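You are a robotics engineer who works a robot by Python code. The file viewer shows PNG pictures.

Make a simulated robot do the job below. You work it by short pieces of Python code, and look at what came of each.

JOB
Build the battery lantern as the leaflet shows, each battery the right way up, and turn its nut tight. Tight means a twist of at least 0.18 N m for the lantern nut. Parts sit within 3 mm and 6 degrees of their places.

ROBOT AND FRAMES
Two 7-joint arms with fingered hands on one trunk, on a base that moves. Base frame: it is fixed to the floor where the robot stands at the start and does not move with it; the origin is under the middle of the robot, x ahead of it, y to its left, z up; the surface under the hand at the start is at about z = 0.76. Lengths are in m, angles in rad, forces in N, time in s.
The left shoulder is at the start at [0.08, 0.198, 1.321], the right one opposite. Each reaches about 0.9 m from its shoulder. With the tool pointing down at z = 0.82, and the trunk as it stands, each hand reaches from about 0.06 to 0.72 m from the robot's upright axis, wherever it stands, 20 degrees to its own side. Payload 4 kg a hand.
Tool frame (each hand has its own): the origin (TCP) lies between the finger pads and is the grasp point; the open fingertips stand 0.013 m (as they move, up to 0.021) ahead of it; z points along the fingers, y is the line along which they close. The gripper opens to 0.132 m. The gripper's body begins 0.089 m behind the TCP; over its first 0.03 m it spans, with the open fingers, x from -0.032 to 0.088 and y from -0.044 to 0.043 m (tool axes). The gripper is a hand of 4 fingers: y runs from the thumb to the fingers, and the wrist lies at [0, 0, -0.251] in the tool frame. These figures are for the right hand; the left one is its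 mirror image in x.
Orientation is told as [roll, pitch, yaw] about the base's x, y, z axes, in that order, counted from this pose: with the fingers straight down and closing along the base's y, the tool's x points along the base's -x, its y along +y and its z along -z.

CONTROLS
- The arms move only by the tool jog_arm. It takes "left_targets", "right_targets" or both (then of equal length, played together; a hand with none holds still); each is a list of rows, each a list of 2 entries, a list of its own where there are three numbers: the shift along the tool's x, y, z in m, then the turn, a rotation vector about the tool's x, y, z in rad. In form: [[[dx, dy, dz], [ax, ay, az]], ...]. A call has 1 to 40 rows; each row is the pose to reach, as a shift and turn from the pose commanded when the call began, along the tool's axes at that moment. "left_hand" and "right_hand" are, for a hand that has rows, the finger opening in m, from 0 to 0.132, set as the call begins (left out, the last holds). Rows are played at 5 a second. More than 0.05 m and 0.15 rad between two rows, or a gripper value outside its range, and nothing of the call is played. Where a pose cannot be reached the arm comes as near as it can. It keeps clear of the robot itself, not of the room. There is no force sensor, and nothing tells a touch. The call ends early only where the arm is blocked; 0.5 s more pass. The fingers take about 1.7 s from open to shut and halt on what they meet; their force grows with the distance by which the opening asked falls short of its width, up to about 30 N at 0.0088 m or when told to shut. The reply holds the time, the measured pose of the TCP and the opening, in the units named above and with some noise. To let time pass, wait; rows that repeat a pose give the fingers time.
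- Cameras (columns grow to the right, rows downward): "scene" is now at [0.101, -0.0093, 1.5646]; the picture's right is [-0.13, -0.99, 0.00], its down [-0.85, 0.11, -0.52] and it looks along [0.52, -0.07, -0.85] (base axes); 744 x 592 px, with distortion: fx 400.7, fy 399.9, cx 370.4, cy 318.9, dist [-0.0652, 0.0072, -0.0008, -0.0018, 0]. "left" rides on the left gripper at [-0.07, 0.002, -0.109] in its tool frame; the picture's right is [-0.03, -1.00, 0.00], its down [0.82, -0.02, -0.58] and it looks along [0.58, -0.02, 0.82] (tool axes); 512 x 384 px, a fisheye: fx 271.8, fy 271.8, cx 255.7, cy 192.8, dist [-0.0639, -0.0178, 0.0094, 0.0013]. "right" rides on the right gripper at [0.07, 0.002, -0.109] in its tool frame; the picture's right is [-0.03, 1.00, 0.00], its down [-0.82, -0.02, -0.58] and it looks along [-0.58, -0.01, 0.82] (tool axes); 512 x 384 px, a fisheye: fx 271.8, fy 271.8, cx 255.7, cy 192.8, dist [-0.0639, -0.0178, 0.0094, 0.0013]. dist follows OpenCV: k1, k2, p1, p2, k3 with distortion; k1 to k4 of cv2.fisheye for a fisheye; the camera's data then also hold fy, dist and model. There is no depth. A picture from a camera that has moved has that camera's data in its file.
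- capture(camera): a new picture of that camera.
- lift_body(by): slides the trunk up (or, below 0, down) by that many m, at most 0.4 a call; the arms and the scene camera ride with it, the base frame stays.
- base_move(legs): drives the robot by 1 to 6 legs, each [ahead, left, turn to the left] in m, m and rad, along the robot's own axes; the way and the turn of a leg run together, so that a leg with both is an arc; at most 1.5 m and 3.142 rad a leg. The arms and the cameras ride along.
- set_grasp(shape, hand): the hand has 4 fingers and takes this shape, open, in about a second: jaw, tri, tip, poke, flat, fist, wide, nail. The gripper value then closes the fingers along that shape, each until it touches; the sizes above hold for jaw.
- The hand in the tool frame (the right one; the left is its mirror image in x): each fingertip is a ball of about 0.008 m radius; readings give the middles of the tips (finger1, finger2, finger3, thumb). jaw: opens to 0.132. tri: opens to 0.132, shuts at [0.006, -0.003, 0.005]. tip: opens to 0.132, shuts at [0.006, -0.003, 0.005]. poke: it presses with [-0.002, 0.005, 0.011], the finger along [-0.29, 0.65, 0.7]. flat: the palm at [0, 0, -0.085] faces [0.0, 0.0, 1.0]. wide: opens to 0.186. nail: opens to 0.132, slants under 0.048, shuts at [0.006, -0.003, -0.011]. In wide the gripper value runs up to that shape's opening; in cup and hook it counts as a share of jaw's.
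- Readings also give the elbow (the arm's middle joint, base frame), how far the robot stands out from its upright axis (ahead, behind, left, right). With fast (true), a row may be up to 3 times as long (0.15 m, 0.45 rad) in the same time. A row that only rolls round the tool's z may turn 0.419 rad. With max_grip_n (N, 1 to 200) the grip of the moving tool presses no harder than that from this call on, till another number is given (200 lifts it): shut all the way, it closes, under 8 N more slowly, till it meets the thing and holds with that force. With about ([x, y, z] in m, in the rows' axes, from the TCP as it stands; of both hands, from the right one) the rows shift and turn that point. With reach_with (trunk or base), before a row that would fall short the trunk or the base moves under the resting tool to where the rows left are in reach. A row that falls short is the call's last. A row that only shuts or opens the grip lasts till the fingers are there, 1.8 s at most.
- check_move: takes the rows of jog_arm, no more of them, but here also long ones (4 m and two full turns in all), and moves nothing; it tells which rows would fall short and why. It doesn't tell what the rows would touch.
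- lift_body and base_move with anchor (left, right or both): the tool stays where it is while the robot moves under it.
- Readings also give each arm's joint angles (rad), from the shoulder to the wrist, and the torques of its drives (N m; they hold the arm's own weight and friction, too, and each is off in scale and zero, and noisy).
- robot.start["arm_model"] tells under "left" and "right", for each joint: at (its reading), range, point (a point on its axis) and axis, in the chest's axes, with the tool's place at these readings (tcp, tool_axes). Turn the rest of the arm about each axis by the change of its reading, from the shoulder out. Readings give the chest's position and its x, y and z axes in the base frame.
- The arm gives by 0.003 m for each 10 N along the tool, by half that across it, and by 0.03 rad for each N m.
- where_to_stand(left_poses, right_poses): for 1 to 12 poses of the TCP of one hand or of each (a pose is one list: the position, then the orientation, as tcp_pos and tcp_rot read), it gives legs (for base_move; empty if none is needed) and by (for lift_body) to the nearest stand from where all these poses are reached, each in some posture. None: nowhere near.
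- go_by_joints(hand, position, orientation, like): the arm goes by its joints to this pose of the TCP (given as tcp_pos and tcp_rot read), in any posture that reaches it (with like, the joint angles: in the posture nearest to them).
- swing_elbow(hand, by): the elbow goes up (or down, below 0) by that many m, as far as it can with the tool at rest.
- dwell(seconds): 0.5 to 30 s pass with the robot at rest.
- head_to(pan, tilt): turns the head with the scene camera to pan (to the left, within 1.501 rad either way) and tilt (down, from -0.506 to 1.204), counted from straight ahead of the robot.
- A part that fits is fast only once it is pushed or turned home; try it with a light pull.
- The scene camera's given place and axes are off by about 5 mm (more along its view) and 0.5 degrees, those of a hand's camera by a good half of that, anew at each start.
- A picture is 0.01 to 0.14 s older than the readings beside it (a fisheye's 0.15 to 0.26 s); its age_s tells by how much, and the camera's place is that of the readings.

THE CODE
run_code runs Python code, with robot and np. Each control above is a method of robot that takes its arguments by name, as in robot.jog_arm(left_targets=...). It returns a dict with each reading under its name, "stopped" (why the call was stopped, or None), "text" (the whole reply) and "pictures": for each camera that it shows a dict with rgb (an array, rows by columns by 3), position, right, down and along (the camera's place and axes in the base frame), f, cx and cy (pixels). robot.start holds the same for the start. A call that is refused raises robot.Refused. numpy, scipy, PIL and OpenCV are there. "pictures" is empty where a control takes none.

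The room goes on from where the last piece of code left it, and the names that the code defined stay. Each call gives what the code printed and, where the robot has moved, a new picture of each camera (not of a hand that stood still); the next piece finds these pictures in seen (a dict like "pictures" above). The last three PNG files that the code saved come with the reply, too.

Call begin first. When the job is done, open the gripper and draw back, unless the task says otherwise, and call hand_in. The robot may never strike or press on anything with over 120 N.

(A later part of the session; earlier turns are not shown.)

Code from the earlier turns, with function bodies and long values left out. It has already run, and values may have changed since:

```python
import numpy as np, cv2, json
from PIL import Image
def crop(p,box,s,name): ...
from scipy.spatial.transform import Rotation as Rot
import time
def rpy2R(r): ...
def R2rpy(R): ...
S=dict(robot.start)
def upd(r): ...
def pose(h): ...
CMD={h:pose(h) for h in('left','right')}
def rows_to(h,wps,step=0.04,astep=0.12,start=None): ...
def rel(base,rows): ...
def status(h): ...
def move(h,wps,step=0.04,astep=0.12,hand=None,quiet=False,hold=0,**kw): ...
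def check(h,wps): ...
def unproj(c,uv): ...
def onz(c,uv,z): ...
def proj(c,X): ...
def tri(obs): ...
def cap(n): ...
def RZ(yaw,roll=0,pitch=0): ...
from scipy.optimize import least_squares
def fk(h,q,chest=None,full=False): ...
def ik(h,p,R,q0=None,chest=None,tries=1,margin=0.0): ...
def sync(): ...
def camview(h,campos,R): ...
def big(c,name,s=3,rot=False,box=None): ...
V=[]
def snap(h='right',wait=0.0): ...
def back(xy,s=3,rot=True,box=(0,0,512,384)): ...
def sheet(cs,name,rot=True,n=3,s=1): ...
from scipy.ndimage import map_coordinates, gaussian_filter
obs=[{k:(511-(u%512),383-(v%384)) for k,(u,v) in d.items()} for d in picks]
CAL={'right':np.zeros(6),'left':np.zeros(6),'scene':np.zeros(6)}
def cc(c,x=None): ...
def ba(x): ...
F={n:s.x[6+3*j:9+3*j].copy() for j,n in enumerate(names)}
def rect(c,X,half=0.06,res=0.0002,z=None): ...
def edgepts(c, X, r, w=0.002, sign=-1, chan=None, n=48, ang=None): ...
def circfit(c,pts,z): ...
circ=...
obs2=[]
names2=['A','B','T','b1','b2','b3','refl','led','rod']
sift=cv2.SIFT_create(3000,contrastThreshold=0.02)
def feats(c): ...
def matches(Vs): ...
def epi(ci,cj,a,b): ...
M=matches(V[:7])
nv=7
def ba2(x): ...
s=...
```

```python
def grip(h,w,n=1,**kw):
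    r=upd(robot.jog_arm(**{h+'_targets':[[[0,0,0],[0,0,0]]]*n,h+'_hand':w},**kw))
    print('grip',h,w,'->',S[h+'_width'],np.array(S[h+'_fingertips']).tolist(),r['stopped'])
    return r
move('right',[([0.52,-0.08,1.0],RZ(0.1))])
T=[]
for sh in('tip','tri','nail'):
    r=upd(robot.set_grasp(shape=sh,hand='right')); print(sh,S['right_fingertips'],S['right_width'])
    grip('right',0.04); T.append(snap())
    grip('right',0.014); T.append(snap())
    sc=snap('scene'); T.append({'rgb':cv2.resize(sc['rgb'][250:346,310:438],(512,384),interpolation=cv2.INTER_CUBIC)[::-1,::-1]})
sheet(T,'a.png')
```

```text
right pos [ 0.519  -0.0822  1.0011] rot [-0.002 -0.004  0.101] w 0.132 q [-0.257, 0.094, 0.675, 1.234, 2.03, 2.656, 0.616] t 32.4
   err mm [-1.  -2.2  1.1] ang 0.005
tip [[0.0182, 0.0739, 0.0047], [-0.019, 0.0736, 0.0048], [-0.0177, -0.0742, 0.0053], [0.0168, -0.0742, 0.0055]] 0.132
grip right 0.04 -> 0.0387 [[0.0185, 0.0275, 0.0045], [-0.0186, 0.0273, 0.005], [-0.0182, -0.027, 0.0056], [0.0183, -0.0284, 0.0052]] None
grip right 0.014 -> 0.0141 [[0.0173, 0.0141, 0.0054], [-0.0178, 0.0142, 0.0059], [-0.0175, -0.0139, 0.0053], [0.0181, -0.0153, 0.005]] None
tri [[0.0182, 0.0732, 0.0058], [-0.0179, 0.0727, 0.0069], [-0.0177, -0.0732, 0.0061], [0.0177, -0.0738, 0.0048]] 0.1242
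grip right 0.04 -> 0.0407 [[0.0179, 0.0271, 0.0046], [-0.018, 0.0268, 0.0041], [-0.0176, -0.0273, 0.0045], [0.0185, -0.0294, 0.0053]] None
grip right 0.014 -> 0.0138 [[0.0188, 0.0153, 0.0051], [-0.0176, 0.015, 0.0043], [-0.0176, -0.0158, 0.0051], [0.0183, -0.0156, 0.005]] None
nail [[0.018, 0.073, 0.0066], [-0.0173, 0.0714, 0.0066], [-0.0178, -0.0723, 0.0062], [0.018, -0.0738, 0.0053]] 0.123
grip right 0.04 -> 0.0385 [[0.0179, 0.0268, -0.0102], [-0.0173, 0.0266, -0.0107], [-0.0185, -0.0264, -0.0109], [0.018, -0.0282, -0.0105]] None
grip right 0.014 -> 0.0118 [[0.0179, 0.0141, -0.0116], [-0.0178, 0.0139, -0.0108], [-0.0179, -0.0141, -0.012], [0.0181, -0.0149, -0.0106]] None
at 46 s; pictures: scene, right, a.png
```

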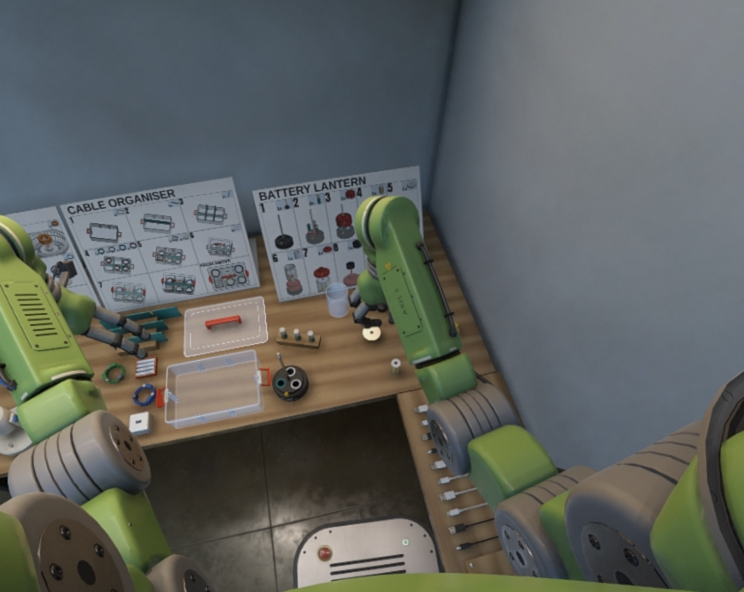

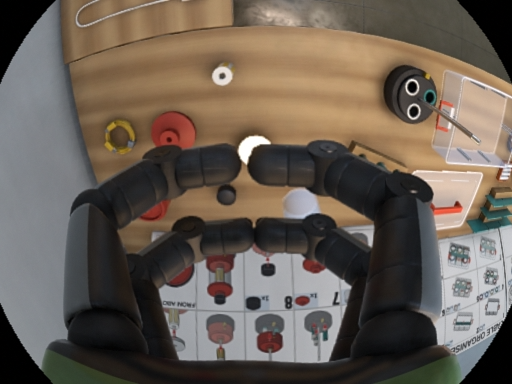

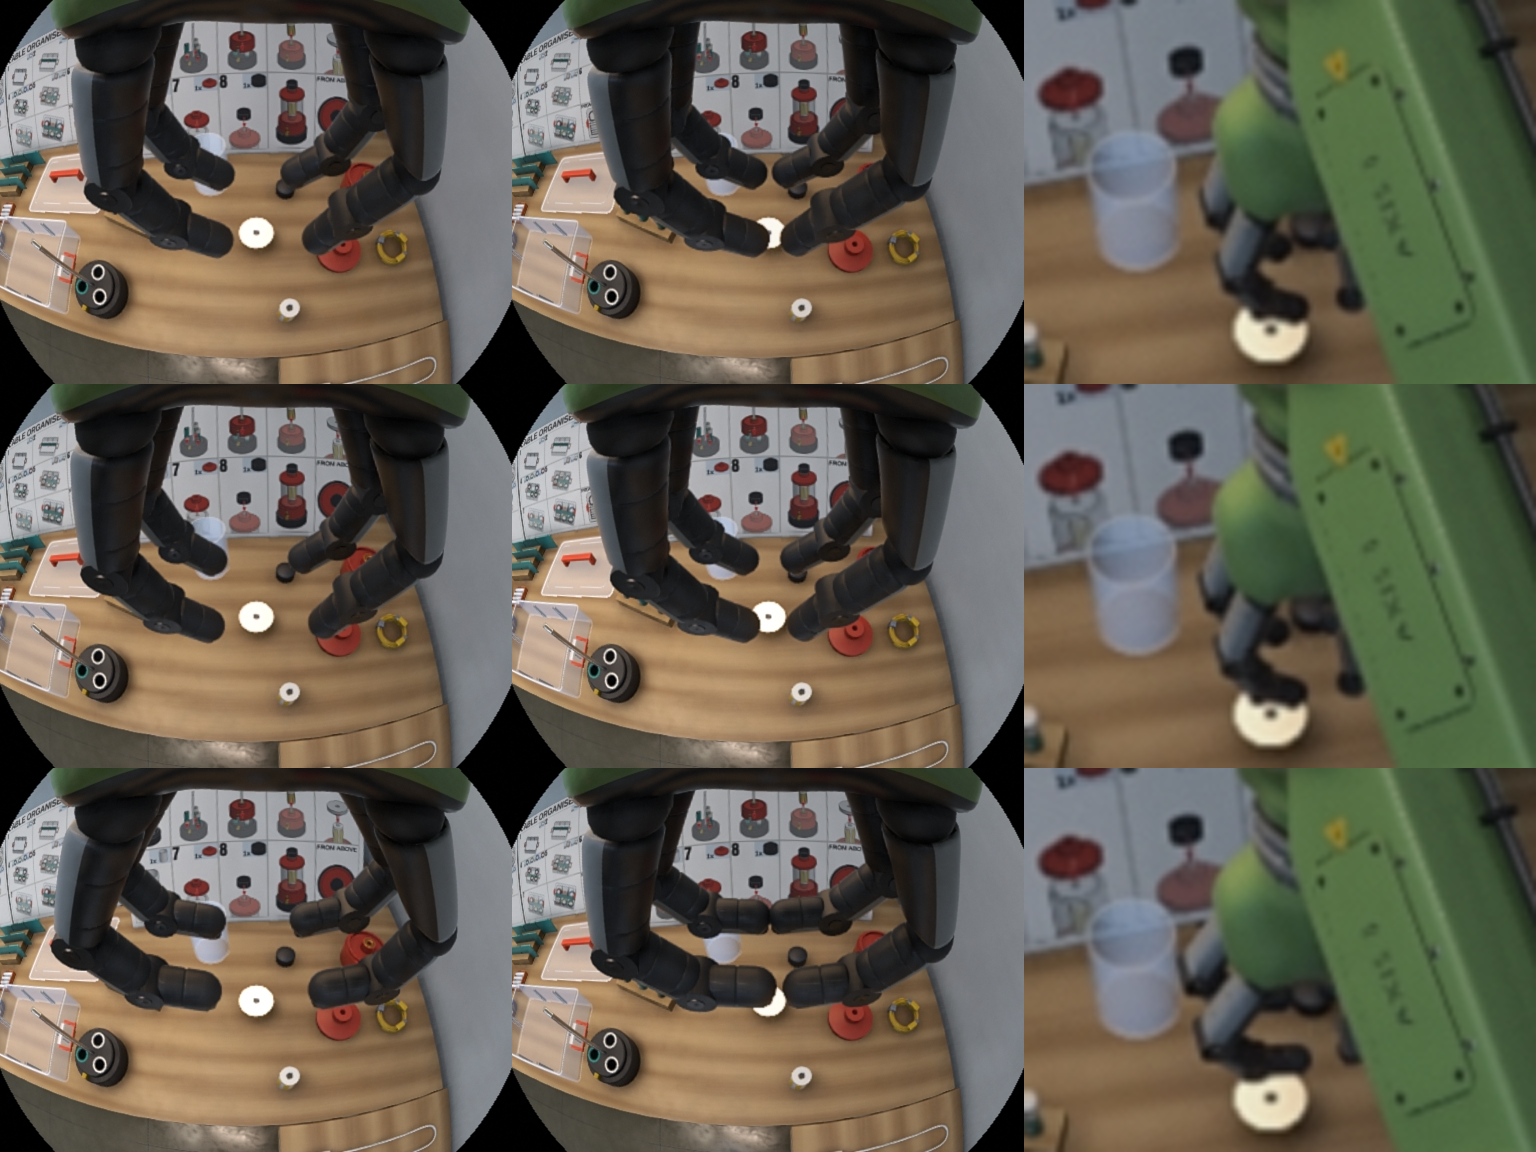

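```python
r=upd(robot.set_grasp(shape='jaw',hand='right'))
def toolcam(c):
    # camera expressed in the tool frame
    p,R=c['tcp']; d=cc(c); o=dict(d)
    o['position']=R.T@(d['position']-p)
    for k in('right','down','along'): o[k]=R.T@d[k]
    return o
def sphere_outline(c,X,r,n=40):
    d=X-c['position'];L=np.linalg.norm(d);d/=L
    a=np.cross(d,[0.3,0.1,1]);a/=np.linalg.norm(a);b=np.cross(d,a)
    th=np.linspace(0,2*np.pi,n)
    return X-d*r*r/L+r*np.sqrt(1-r*r/L/L)*(np.outer(np.cos(th),a)+np.outer(np.sin(th),b))
def view(c,box,s,lines=(),name=None,rot=True,gamma=1.0,cam=None,pts=()):
    im=c['rgb'][box[1]:box[3],box[0]:box[2]]
    if gamma!=1: im=(255*(im/255.)**gamma).astype(np.uint8)
    im=cv2.resize(np.ascontiguousarray(im),None,fx=s,fy=s,interpolation=cv2.INTER_CUBIC)
    cam=cam or cc(c)
    cols=[(0,255,0),(255,0,255),(0,255,255),(255,255,0),(255,80,0),(80,120,255)]
    for i,L in enumerate(lines):
        uv=(proj(cam,L).reshape(-1,2)-np.array(box[:2])+.5)*s-.5
        cv2.polylines(im,[np.round(uv*16).astype(np.int32)],False,cols[i%6],1,cv2.LINE_AA,4)
    for i,L in enumerate(pts):
        uv=(proj(cam,L).reshape(2)-np.array(box[:2])+.5)*s-.5
        cv2.drawMarker(im,tuple(int(round(a)) for a in uv),cols[i%6],cv2.MARKER_CROSS,12,1)
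    if rot: im=np.ascontiguousarray(im[::-1,::-1])
    if name: Image.fromarray(im).save(name)
    return im
ims=[]
for w in(0.03,0.0):
    grip('right',w,3); c=snap(wait=0.5); tc=toolcam(c)
    ims.append(view(c,(150,100,370,250),5,[sphere_outline(tc,np.array(x),0.008) for x in S['right_fingertips']],cam=tc,gamma=0.6))
Image.fromarray(np.vstack(ims)).save('a.png')
print(tc['position'],tc['along'])
```

```text
grip right 0.03 -> 0.0292 [[0.0182, 0.0221, 0.0047], [-0.0178, 0.0223, 0.0053], [-0.0177, -0.022, 0.0052], [0.0171, -0.0226, 0.0052]] None
grip right 0.0 -> 0.0002 [[0.0176, 0.0063, 0.0041], [-0.0181, 0.0038, 0.0055], [-0.0177, -0.0044, 0.0047], [0.0179, -0.0035, 0.0042]] None
[ 0.06665318  0.00276617 -0.10868366] [-0.57619673 -0.01581235  0.81715806]
at 52 s; pictures: scene, right, a.png
```

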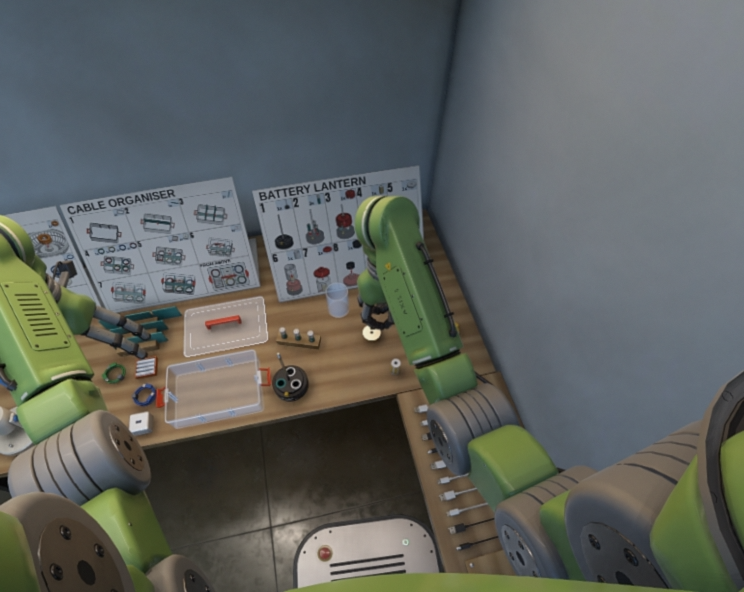

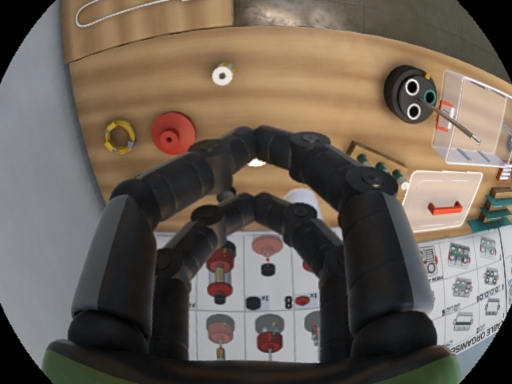

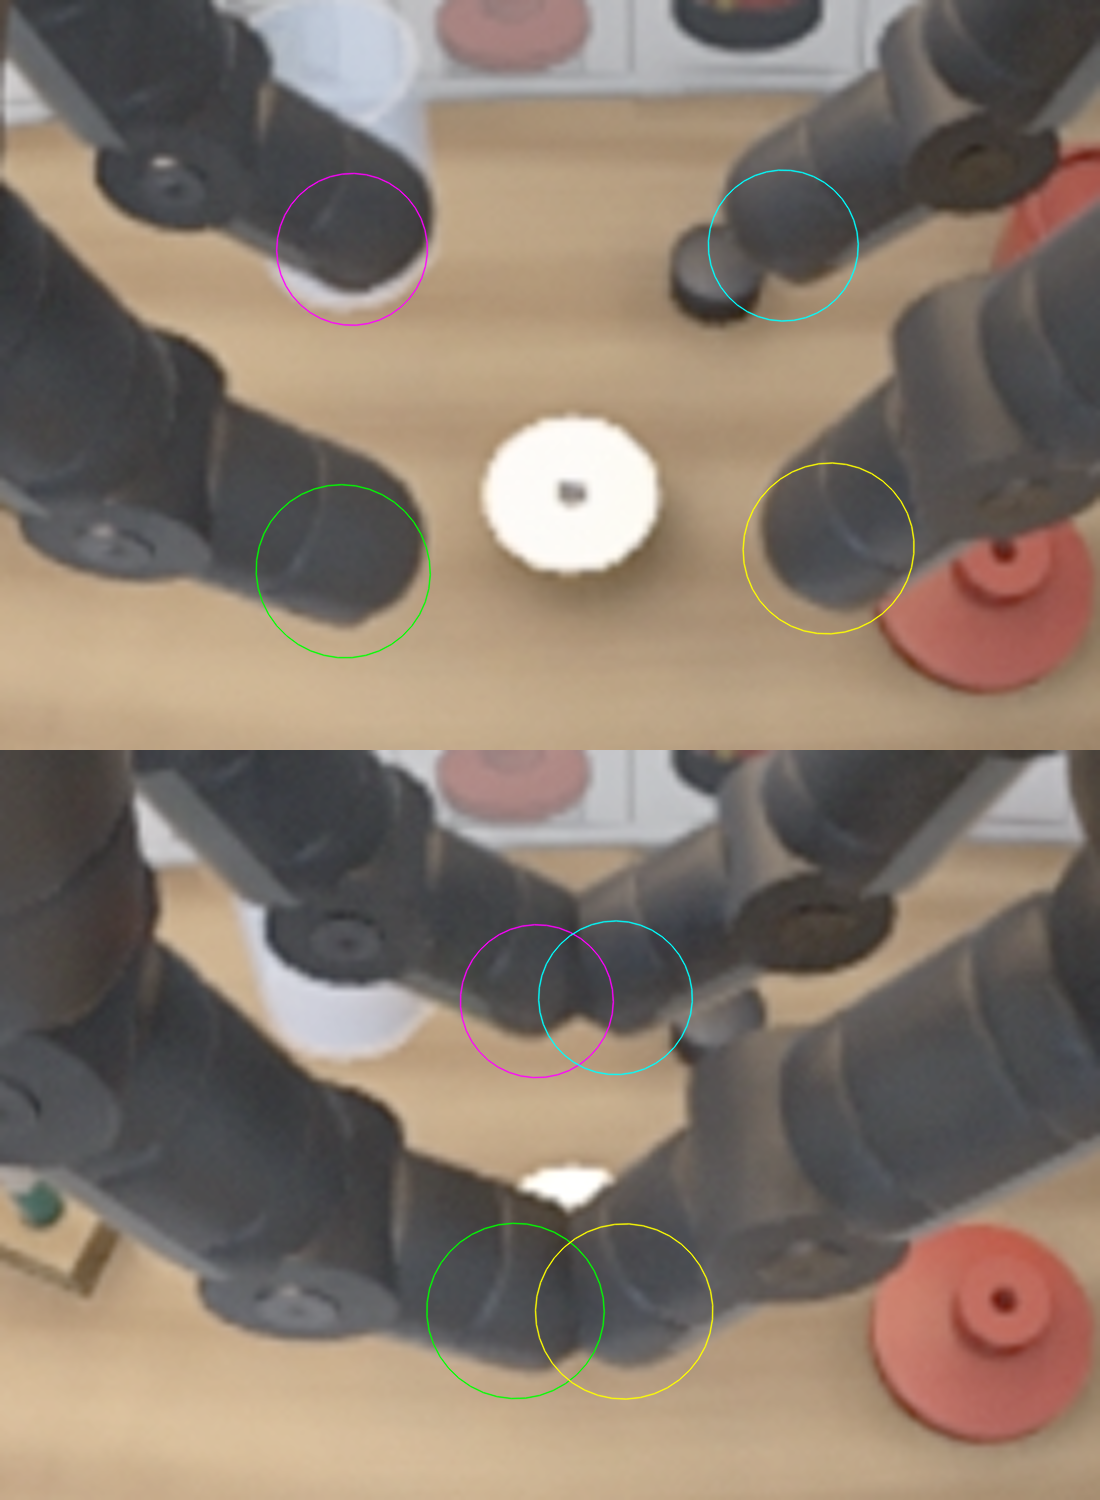

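```python
grip('right',0.132)
def tilt(h,yaw,t,side=0.0):
    # t>0: the hand leans toward its camera's side
    return RZ(yaw,side,-t if h=='right' else t)
def reach(h,wps):
    t=check(h,wps); ok='every row' in t
    if not ok: print(t.split('\n')[0])
    return ok
def go(h,wps,**kw):
    if reach(h,wps): return move(h,wps,**kw)
    raise RuntimeError('out of reach')
V0=V[:7]
W=[]
for p,R in [([0.50,0.0,0.95],tilt('right',1.57,0.6)),([0.50,0.03,0.86],tilt('right',1.57,0.8)),([0.48,0.0,0.90],tilt('right',0.9,0.7)),([0.54,0.0,0.93],tilt('right',0.8,0.0,0.5))]:
    if reach('right',[(p,R)]):
        move('right',[(p,R)]); W.append(snap(wait=0.5))
sheet(W,'a.png',n=2,s=1.5)
```

```text
grip right 0.132 -> 0.1319 [[0.0184, 0.0743, 0.0045], [-0.0176, 0.074, 0.0054], [-0.0179, -0.0741, 0.0055], [0.0178, -0.0741, 0.0055]] None
right hand would fall short: row 1 (row 1: joint 5 at its end (1 is at the shoulder); short by 0.016 m and 0.262 rad; another posture of the arm reaches the last pose; with reach_with the robot looks for a place from which the rows are in reach)
right hand would fall short: row 1 (row 1: joint 5 at its end (1 is at the shoulder); short by 0.085 m and 0.785 rad; another posture of the arm reaches the last pose; with reach_with the robot looks for a place from which the rows are in reach)
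right hand would fall short: row 1 (row 1: joint 5 at its end (1 is at the shoulder); short by 0.037 m and 0.297 rad; another posture of the arm reaches the last pose; with reach_with the robot looks for a place from which the rows are in reach)
right pos [ 0.5402 -0.0016  0.9289] rot [0.498 0.007 0.8  ] w 0.1315 q [-0.202, 0.665, 0.169, 0.689, 2.738, 2.265, 0.194] t 55.9
   err mm [ 0.2 -1.6 -1.1] ang 0.007
at 56 s; pictures: scene, right, a.png
```

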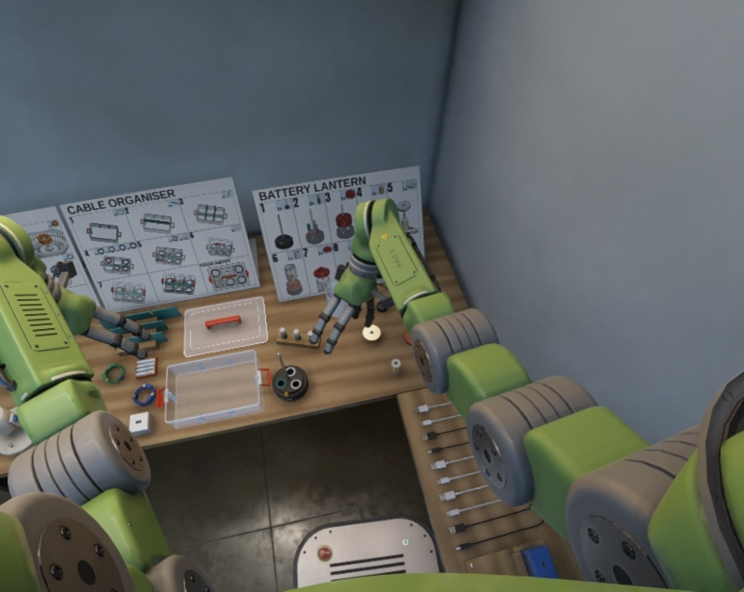

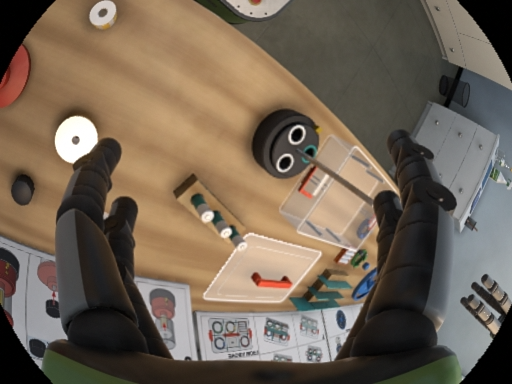

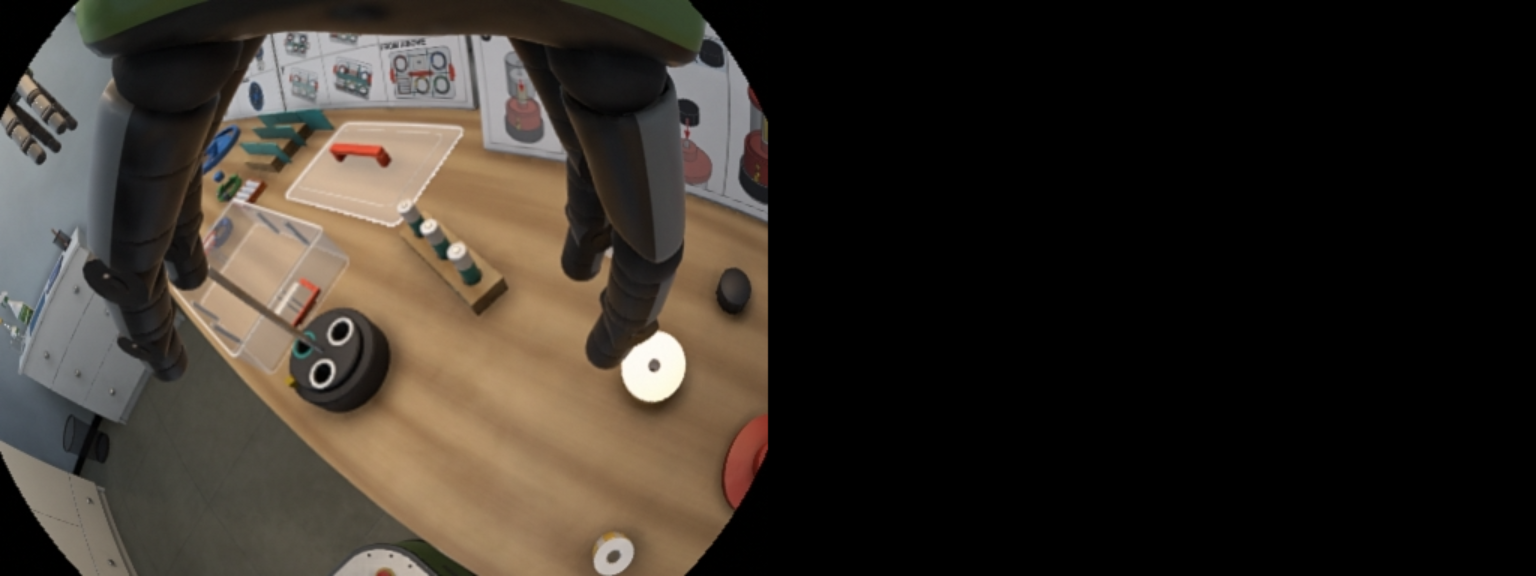

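```python
for p,R in [([0.50,0.0,0.95],tilt('right',0.3,0.3)),([0.52,0.02,0.90],tilt('right',0.35,0.75)),([0.52,-0.03,0.95],tilt('right',-0.2,0.5,-0.4)),([0.52,-0.03,0.98],RZ(0.1))]:
    if reach('right',[(p,R)]):
        move('right',[(p,R)]); W.append(snap(wait=0.5))
sheet(W,'a.png',n=3,s=1)
```

```text
right pos [ 0.4995 -0.0025  0.9506] rot [ 0.    -0.302  0.296] w 0.1315 q [-0.463, -0.037, 0.424, 1.566, 2.414, 2.03, 1.047] t 58.4
   err mm [-0.5 -2.5  0.6] ang 0.004
right pos [0.5197 0.0168 0.9011] rot [-0.004 -0.748  0.352] w 0.1315 q [-0.513, -0.168, 0.185, 1.665, 2.7, 1.11, 1.471] t 60.1
   err mm [-0.3 -3.2  1.1] ang 0.004
right pos [ 0.5187 -0.0306  0.9505] rot [-0.401 -0.499 -0.203] w 0.1315 q [-0.682, 0.178, 0.325, 1.281, 1.721, 2.203, 1.649] t 62.6
   err mm [-1.3 -0.6  0.5] ang 0.004
right pos [ 0.5208 -0.0324  0.9815] rot [-0.001 -0.003  0.096] w 0.1315 q [-0.358, 0.19, 0.534, 1.229, 2.128, 2.538, 0.82] t 65.0
   err mm [ 0.8 -2.4  1.5] ang 0.005
at 65 s; pictures: scene, right, a.png
```

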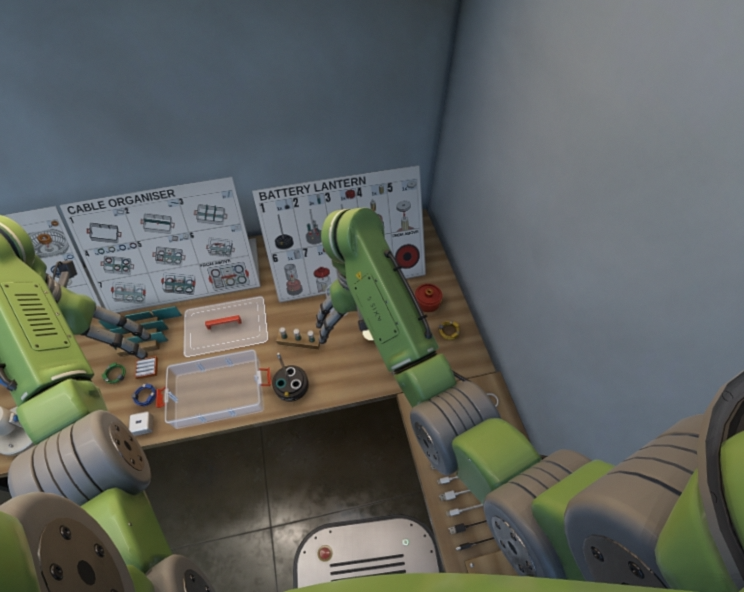

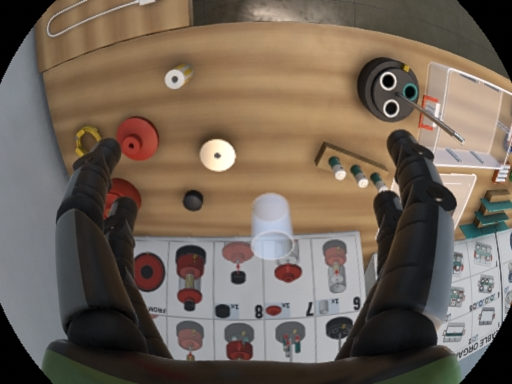

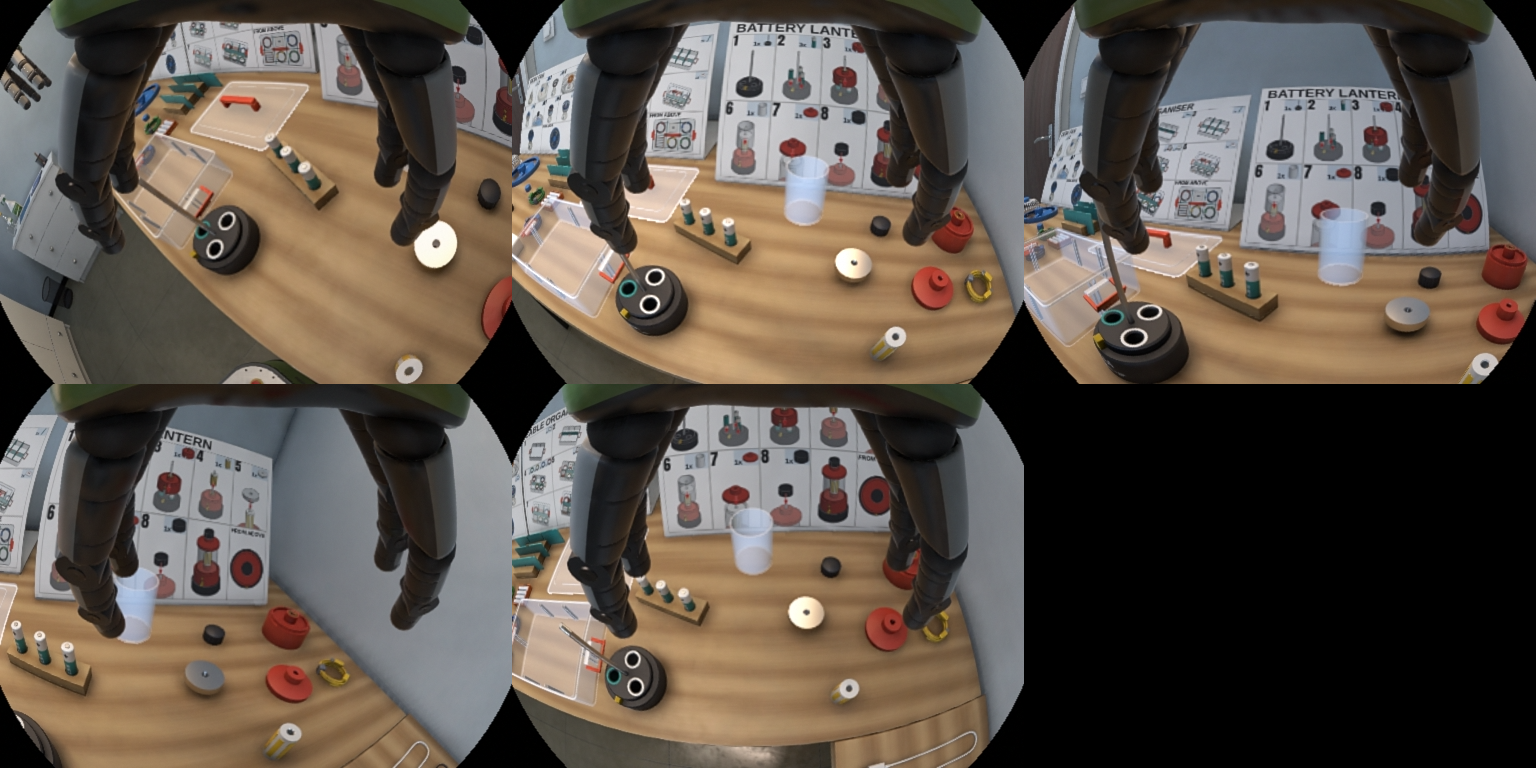

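```python
def refine(c,n,X=None):
    r,sg,ch,w=circ[n]; X=(F[n] if X is None else X).copy()
    for it in range(3):
        pts=edgepts(c,X,r,w,sg,ch)
        if len(pts)<15: return None
        x,e=circfit(c,pts,X[2]); X[:2]=x[:2]
    return X,x[2],e,len(pts)
circ['A']=circ['B']=(0.0117,-1,None,0.003); circ['refl']=(0.023,0,[0,0,1],0.004)
use=[['A','B','led'],['A','B','T','refl','led'],['A','B','T'],['led'],['A','B','T','refl','led']]
obsW=[]
for v,u in zip(W,use):
    c=cc(v);d={}
    for n in u:
        o=refine(c,n)
        if o is None: continue
        print(n,((o[0]-F[n])[:2]*1000).round(1),round(o[1]*1000,1),round(o[2]*1000,2),o[3],end=' | ')
        if o[2]<0.0003 and abs(o[1]-circ[n][0])<0.0008: d[n]=proj(c,o[0])
    print(); obsW.append(d)
def bundle(Vs,OB,h,fixed=(),M=None,nmax=25):
    nm=sorted({n for o in OB for n in o}); nv=len(Vs); k=6+3*len(nm)
    M=matches(Vs) if M is None else M
    def f(x):
        res=[];cs=[cc(cc(Vs[i],x[k+6*i:k+6*i+6]),x[:6]) for i in range(nv)]
        for i,o in enumerate(OB):
            for n,uv in o.items():
                j=nm.index(n); res.append((proj(cs[i],x[6+3*j:9+3*j])-uv)/(0.7 if n in('rod','b1','b2','b3') else 0.25))
        for i,j,a,b in M: res.append(epi(cs[i],cs[j],a[::2],b[::2])/0.4)
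        for n in fixed:
            if n in nm: j=nm.index(n); res.append((x[6+3*j:9+3*j]-F[n])/0.001)
        pv=x[k:].reshape(-1,6)
        return np.r_[np.concatenate(res),x[:3]/0.003,x[3:6]/0.005,(pv[:,:3]/0.0004).ravel(),(pv[:,3:]/0.0012).ravel()]
    s=least_squares(f,np.r_[CAL[h],np.concatenate([F[n] for n in nm]),np.zeros(6*nv)],x_scale=0.001,loss='soft_l1',max_nfev=nmax)
    print(s.x[:6].round(4),np.sqrt(np.mean(s.fun**2)))
    print('sd',np.sqrt(np.diag(np.linalg.inv(s.jac.T@s.jac)))[:9].round(4))
    print((s.x[k:].reshape(-1,6)*1000).round(1))
    G={n:s.x[6+3*j:9+3*j].copy() for j,n in enumerate(nm)}
    for n in G: print(n,G[n].round(4))
    return s.x[:6].copy(),G
t0=time.time()
x,G=bundle(V0+W,obs2+obsW,'right',nmax=12); print(time.time()-t0)
CAL['right']=x;F.update(G)
big(W[2],'a.png',5,True,(230,0,512,200))
```

```text
A [ 2.4 -3.1] 11.7 0.15 48 | B [ 2.5 -3. ] 11.8 0.17 48 | led [ 2.3 -1.1] 11.0 0.14 47 | 
A [-2.4 -0.4] 11.7 0.15 48 | B [-2.4 -0.4] 11.7 0.02 48 | T [-2.6 -0.5] 12.0 0.16 48 | refl [-1.9 -0.3] 23.2 0.18 42 | led [-2.1 -0.5] 11.1 0.08 48 | 
A [-4.5 -1. ] 11.5 0.1 48 | B [-4.1 -0.7] 11.5 0.05 48 | T [-4.2 -1.2] 11.8 0.22 48 | 
led [-2.5  4. ] 10.9 0.1 48 | 
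A [1.2 0.4] 11.7 0.11 48 | B [1.1 0.4] 11.7 0.12 48 | T [0.9 0.5] 12.1 0.22 42 | refl [1.6 0. ] 23.3 0.12 48 | led [ 1.3 -0.2] 11.2 0.13 48 | 
[ 0.0025 -0.0008  0.0039 -0.0017 -0.0015  0.0017] 1.2270832717549112
sd [0.0004 0.0006 0.0007 0.0009 0.0012 0.0012 0.0004 0.0005 0.0009]
[[-0.2 -0.7  0.  -0.6 -0.  -1.2]
 [ 0.1 -0.2 -0.5  2.7  0.7  0.2]
 [ 0.2 -0.1  0.2 -1.8  0.3 -3.2]
 [-0.3 -0.3  0.1 -0.  -0.2  0.7]
 [-0.2  0.1 -0.6  1.1 -0.5  1.1]
 [-0.1  0.1 -0.2 -0.4  0.4  0.1]
 [ 0.3  0.4 -0.2 -0.  -0.   0.5]
 [ 0.3 -0.2 -0.4 -0.   3.3  0.3]
 [ 0.1  0.7  1.1  0.3 -0.7  0.8]
 [-0.9  0.2  0.4 -0.8  0.8 -2.9]
 [-0.   0.4  0.7 -2.1 -3.  -0.1]
 [ 0.3 -0.6  0.1  2.4 -0.7  1. ]]
A [0.5203 0.1327 0.7992]
B [0.487  0.1205 0.7994]
T [0.4931 0.1556 0.7993]
b1 [0.6301 0.1485 0.8141]
b2 [0.6208 0.114  0.8144]
b3 [0.6118 0.0793 0.8139]
led [ 0.509 -0.118  0.807]
refl [ 0.6152 -0.0734  0.7794]
rod [0.5003 0.1357 0.9303]
25.758652925491333
at 65 s; pictures: a.png
```

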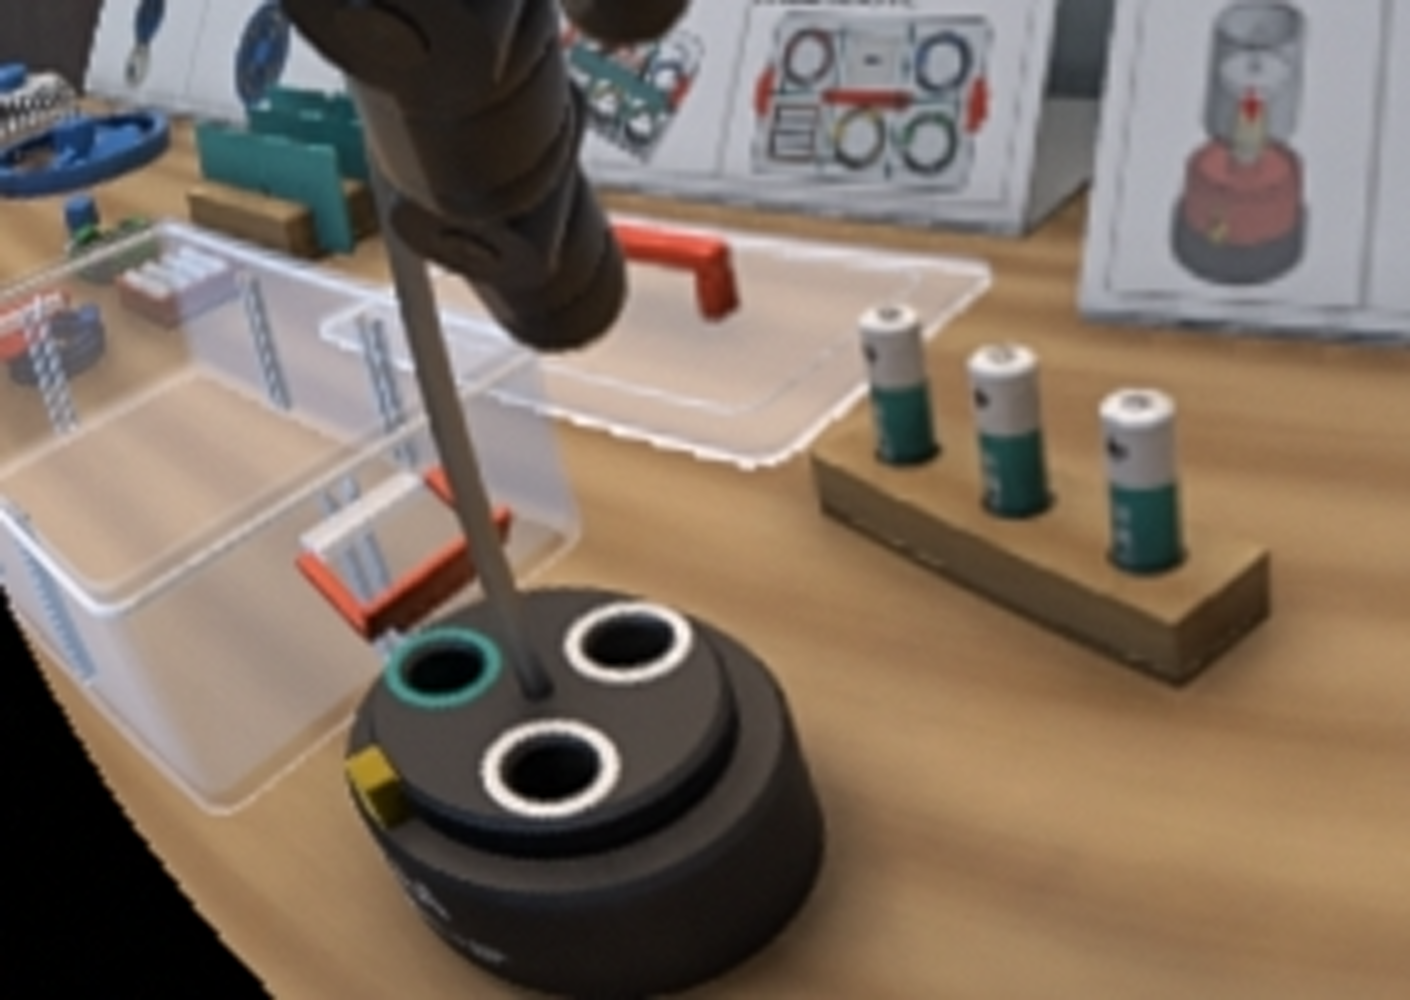

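```python
bx=(230,0,512,200)
def P2(a,b): return tri([(cc(W[2]),back(a,5,True,bx)),(cc(V0[0]),back(b,1))])
print('latch near',P2((365,625),(180,336))); print('latch far',P2((505,515),(182,304)))
print('rim',P2((105,610),(158,370)))
print('rack near-right top',P2((1178,630),(287,270)),onz(cc(W[2]),back((1178,685),5,True,bx),0.76))
def circle(X,r,z=None,n=60):
    th=np.linspace(0,2*np.pi,n); X=np.array(X,float)
    return np.stack([X[0]+r*np.cos(th),X[1]+r*np.sin(th),np.full(n,X[2] if z is None else z)],1)
C=(F['A']+F['B']+F['T'])/3; print(C)
ims=[view(W[2],(330,0,460,100),8,[circle(C,0.032),circle(C,0.041,0.792),circle(C,0.041,0.76),circle(F['B'],0.0078),circle(F['A'],0.0078),circle(F['T'],0.0078)],gamma=0.7),
view(W[2],(230,60,360,160),8,[circle(F[b],0.007,z) for b in('b1','b2','b3') for z in(0.8135,0.775)],gamma=0.8)]
Image.fromarray(np.vstack(ims)).save('a.png')
for i in range(5):
    c=cc(V0[i]); pts=edgepts(c,F['B'],0.0078,0.002,1); print(circfit(c,pts,F['B'][2]))
```

```text
latch near (array([0.49214202, 0.1810616 , 0.79677715]), [array([-1.2,  0.2]), array([ 0.6, -0.8])])
latch far (array([0.53305485, 0.18189018, 0.801022  ]), [array([ 0.2, -0. ]), array([-0.1,  0.1])])
rim (array([0.4430726 , 0.19671042, 0.8156719 ]), [array([-2.3,  0.1]), array([ 0.9, -1.7])])
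rack near-right top (array([0.59331403, 0.06367971, 0.77675653]), [array([-2.6,  1. ]), array([ 1.7, -1.2])]) [0.59360975 0.06739412 0.76      ]
[0.50012137 0.13626929 0.79927253]
(array([0.48737118, 0.12104883, 0.00865031]), np.float64(8.755505609642743e-05))
(array([0.48793156, 0.12054195, 0.00852524]), np.float64(0.00012409214971925795))
(array([0.48657618, 0.11984001, 0.0085631 ]), np.float64(0.00015239667689268856))
(array([0.4864853 , 0.12098195, 0.00855612]), np.float64(0.00023040079117666104))
(array([0.48767304, 0.12028326, 0.00856548]), np.float64(0.00011728578610929741))
at 65 s; pictures: a.png
```

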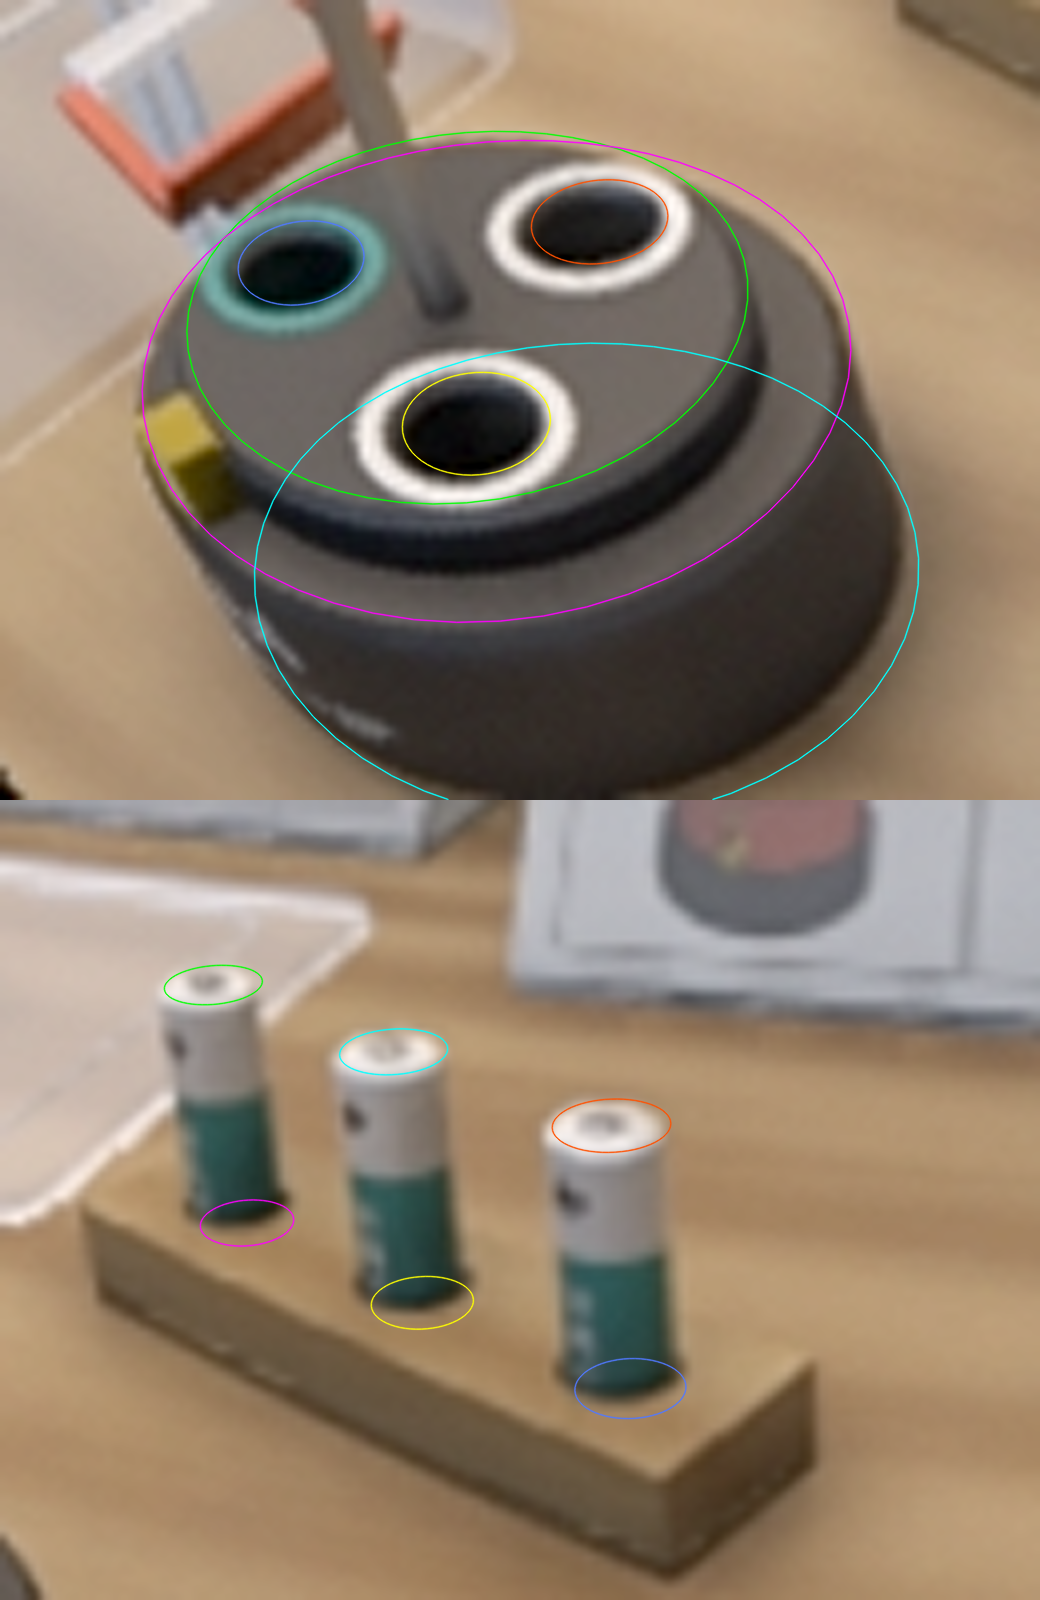

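```python
cs=[robot.capture(camera='right')['pictures']['right'] for i in range(6)]
print(np.array([np.r_[c['position'],c['along']] for c in cs]))
rs=[robot.dwell(seconds=0.5) for i in range(3)]
for r in rs: print(r['right_tcp_pos'],r['right_tcp_rot'],r['right_joint angles'],r['right_joint torques'])
PIN={'right':np.array([-0.018,0,0.004]),'left':np.array([0.018,0,0.004])}
def at(h,X,R,off=None): return (np.array(X,float)-R@(PIN[h] if off is None else np.array(off)),R)
TH=0.24
Rp=tilt('right',1.31,TH); RB=tilt('right',0.875,TH); RA=tilt('right',2.96,TH)
up=lambda X,z: np.array([X[0],X[1],z])
print(check('right',[at('right',up(F['b3'],0.9),Rp),at('right',up(F['b3'],0.806),Rp),at('right',up(F['b3'],0.87),Rp),at('right',up(F['B'],0.87),RB),at('right',up(F['B'],0.815),RB)]))
print(check('right',[at('right',up(F['b2'],0.9),Rp),at('right',up(F['b2'],0.806),Rp),at('right',up(F['b2'],0.88),Rp),at('right',up(F['b2'],0.88),RA),at('right',up(F['A'],0.87),RA),at('right',up(F['A'],0.815),RA)]))
```

```text
[[ 0.4521 -0.0376  1.0902  0.5785  0.0413 -0.8147]
 [ 0.4521 -0.0376  1.0902  0.5785  0.0413 -0.8147]
 [ 0.4521 -0.0376  1.0902  0.5785  0.0413 -0.8147]
 [ 0.4521 -0.0376  1.0902  0.5785  0.0413 -0.8147]
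 [ 0.4521 -0.0376  1.0902  0.5785  0.0413 -0.8147]
 [ 0.4521 -0.0376  1.0902  0.5785  0.0413 -0.8147]]
[0.5203, -0.0322, 0.9815] [-0.001, -0.001, 0.096] [-0.36, 0.19, 0.536, 1.227, 2.124, 2.539, 0.819] [0.24, 14.47, 9.23, 4.31, 0.04, -0.2, 0.01]
[0.5203, -0.0322, 0.9815] [-0.001, -0.001, 0.096] [-0.36, 0.19, 0.536, 1.227, 2.124, 2.539, 0.817] [0.28, 14.06, 9.35, 4.36, 0.03, -0.11, 0.04]
[0.5203, -0.0322, 0.9815] [-0.001, -0.001, 0.096] [-0.36, 0.19, 0.536, 1.227, 2.124, 2.539, 0.819] [0.3, 13.93, 9.64, 4.49, 0.01, -0.12, 0.03]
right hand would fall short: row 2, 3 (row 2: joint 5 at its end (1 is at the shoulder); short by 0.075 m and 0.0 rad; another posture of the arm reaches the last pose; with reach_with the robot looks for a place from which the rows are in reach)
right fingertips at the last pose, as now bent (base frame): [[0.408, 0.139, 0.806], [0.43, 0.166, 0.814], [0.544, 0.071, 0.815], [0.522, 0.044, 0.806]]
right hand would fall short: row 2, 3, 4, 5, 6 (row 2: joint 5 at its end (1 is at the shoulder); short by 0.094 m and 0.017 rad; the last pose is in reach with the trunk moved by -0.15 m; with reach_with the robot looks for a place from which the rows are in reach)
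right fingertips at the last pose, as now bent (base frame): [[0.541, 0.051, 0.806], [0.507, 0.058, 0.815], [0.534, 0.203, 0.814], [0.568, 0.197, 0.806]]
at 67 s; pictures: scene
```

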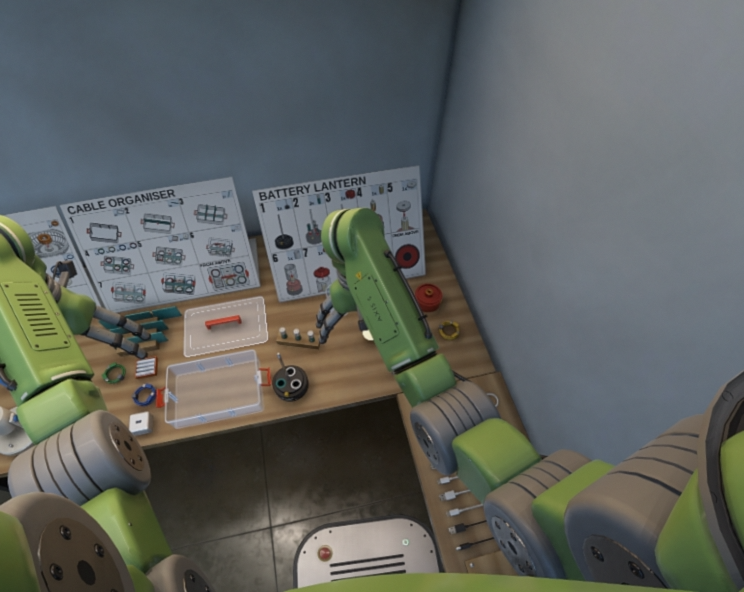

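```python
go('right',[at('right',up(F['b3'],0.93),Rp)],hand=0.04)
def lift(by,anchor=None):
    keep={h:CMD[h] for h in CMD}
    r=upd(robot.lift_body(by=by,anchor=anchor) if anchor else robot.lift_body(by=by))
    print('lift',r['stopped'],S['chest position'],S['trunk travel left (down, up)']); sync(); status('left');status('right')
lift(-0.13,'right')
print(check('right',[at('right',up(F['b3'],0.9),Rp),at('right',up(F['b3'],0.806),Rp),at('right',up(F['b3'],0.87),Rp),at('right',up(F['B'],0.87),RB),at('right',up(F['B'],0.815),RB)]))
print(check('right',[at('right',up(F['b2'],0.9),Rp),at('right',up(F['b2'],0.806),Rp),at('right',up(F['b2'],0.88),Rp),at('right',up(F['b2'],0.88),RA),at('right',up(F['A'],0.87),RA),at('right',up(F['A'],0.815),RA)]))
```

```text
right pos [0.6071 0.0578 0.9307] rot [ 1.000e-03 -2.410e-01  1.303e+00] w 0.0389 q [-0.37, 0.595, 0.195, 0.859, 2.765, 1.815, 0.068] t 69.8
   err mm [ 0.1 -3.7  1.1] ang 0.007
lift None [0.003, 0.0011, 1.3274] [-0.738, 0.102]
left pos [0.4713 0.4211 0.961 ] rot [-0.001  0.002 -0.002] w 0.1321 q [0.52, -0.155, 1.473, 0.564, 2.227, 2.407, -3.004] t 74.9
right pos [0.6066 0.0578 0.9311] rot [ 0.003 -0.239  1.31 ] w 0.0389 q [-0.37, 0.585, 0.305, 1.016, 2.566, 2.194, -0.091] t 74.9
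every row is in reach
right fingertips at the last pose, as now bent (base frame): [[0.444, 0.113, 0.805], [0.466, 0.14, 0.814], [0.509, 0.104, 0.814], [0.487, 0.077, 0.805]]
right hand would fall short: row 2, 4, 5, 6 (row 2: joint 5 at its end (1 is at the shoulder); short by 0.008 m and 0.0 rad; the last pose is in reach with the trunk moved by -0.05 m; with reach_with the robot looks for a place from which the rows are in reach)
right fingertips at the last pose, as now bent (base frame): [[0.55, 0.1, 0.806], [0.516, 0.106, 0.814], [0.526, 0.161, 0.814], [0.56, 0.155, 0.805]]
at 75 s; pictures: scene, right, left
```

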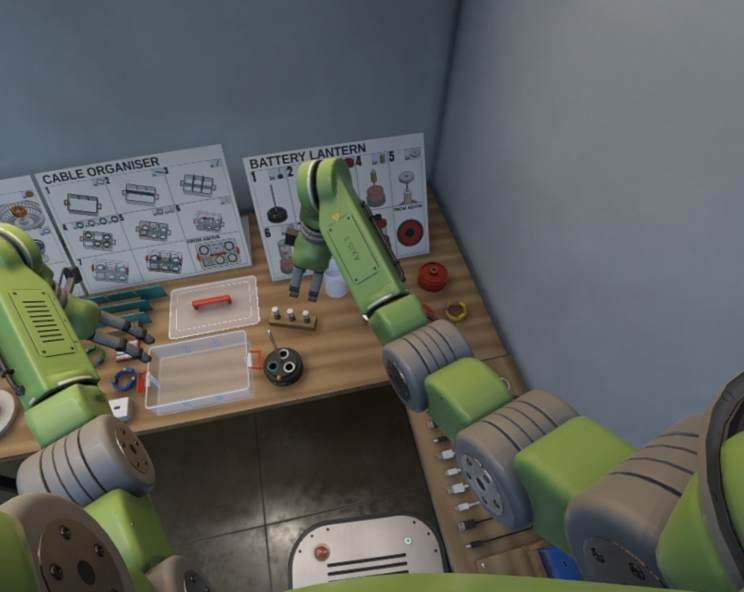

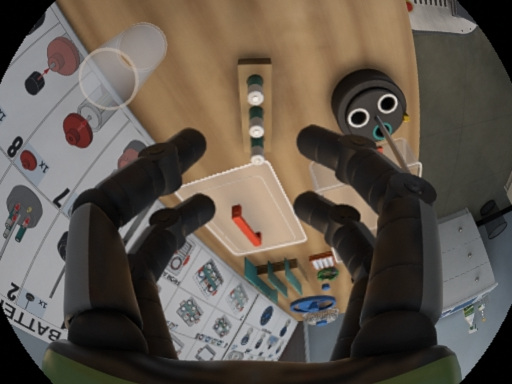

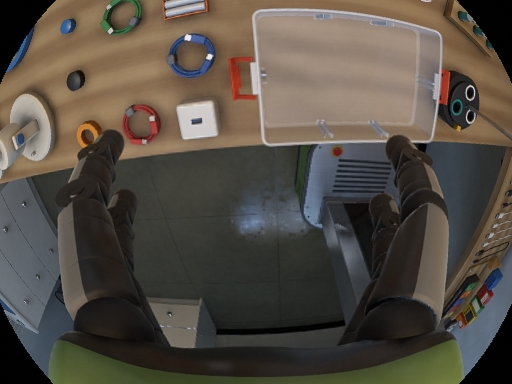

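```python
def fine(h,p,R,tol=0.0006,atol=0.005,n=2,**kw):
    for i in range(n+1):
        pm,Rm=pose(h)
        if i and np.linalg.norm(pm-p)<tol and np.linalg.norm(Rot.from_matrix(Rm.T@R).as_rotvec())<atol: break
        CMD[h]=(pm,Rm)
        r=go(h,[(p,R)],quiet=True,hold=1,**kw); kw.pop('hand',None)
        if r['stopped']: break
    pm,Rm=pose(h); print(h,'fine err',((pm-p)*1000).round(1),(Rot.from_matrix(Rm@R.T).as_rotvec()*1000).round(0),'q',S[h+'_joint angles'])
c=snap(wait=0.5)
print('globe top',tri([(cc(c),(108,77)),(cc(V0[5]),back((1269-1024,535-384),1))]))
print('globe bottom',onz(cc(c),(138,46),0.763))
fine('right',*at('right',up(F['b3'],0.84),Rp),hand=0.03)
c=snap(wait=0.5)
for n in('b3','b2'): print(n,refine(cc(c),n),F[n])
tips=lambda h:[pose(h)[0]+pose(h)[1]@np.array(x) for x in S[h+'_fingertips']]
view(c,(130,60,400,260),5,[circle(F['b3'],0.007),circle(F['b2'],0.007)]+[sphere_outline(cc(c),x,0.008) for x in tips('right')],'a.png',gamma=0.8);
```

```text
globe top (array([0.71752685, 0.00505374, 0.82488785]), [array([-0. , -0.3]), array([0.2, 0.1])])
globe bottom [0.71076326 0.00125983 0.763     ]
right fine err [ 2.2 -1.   0.5] [-3. -5.  1.] q [-0.377, 0.628, 0.124, 0.906, 2.756, 1.824, 0.065]
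b3 (array([0.61139853, 0.07925565, 0.81394911]), np.float64(0.006683830607171659), np.float64(0.0001417316988871157), 48) [0.61176928 0.07928307 0.81394911]
b2 (array([0.61999832, 0.11300991, 0.81436491]), np.float64(0.006871633472963505), np.float64(0.0001499527925964239), 48) [0.6208148  0.11398375 0.81436491]
at 78 s; pictures: scene, right, a.png
```

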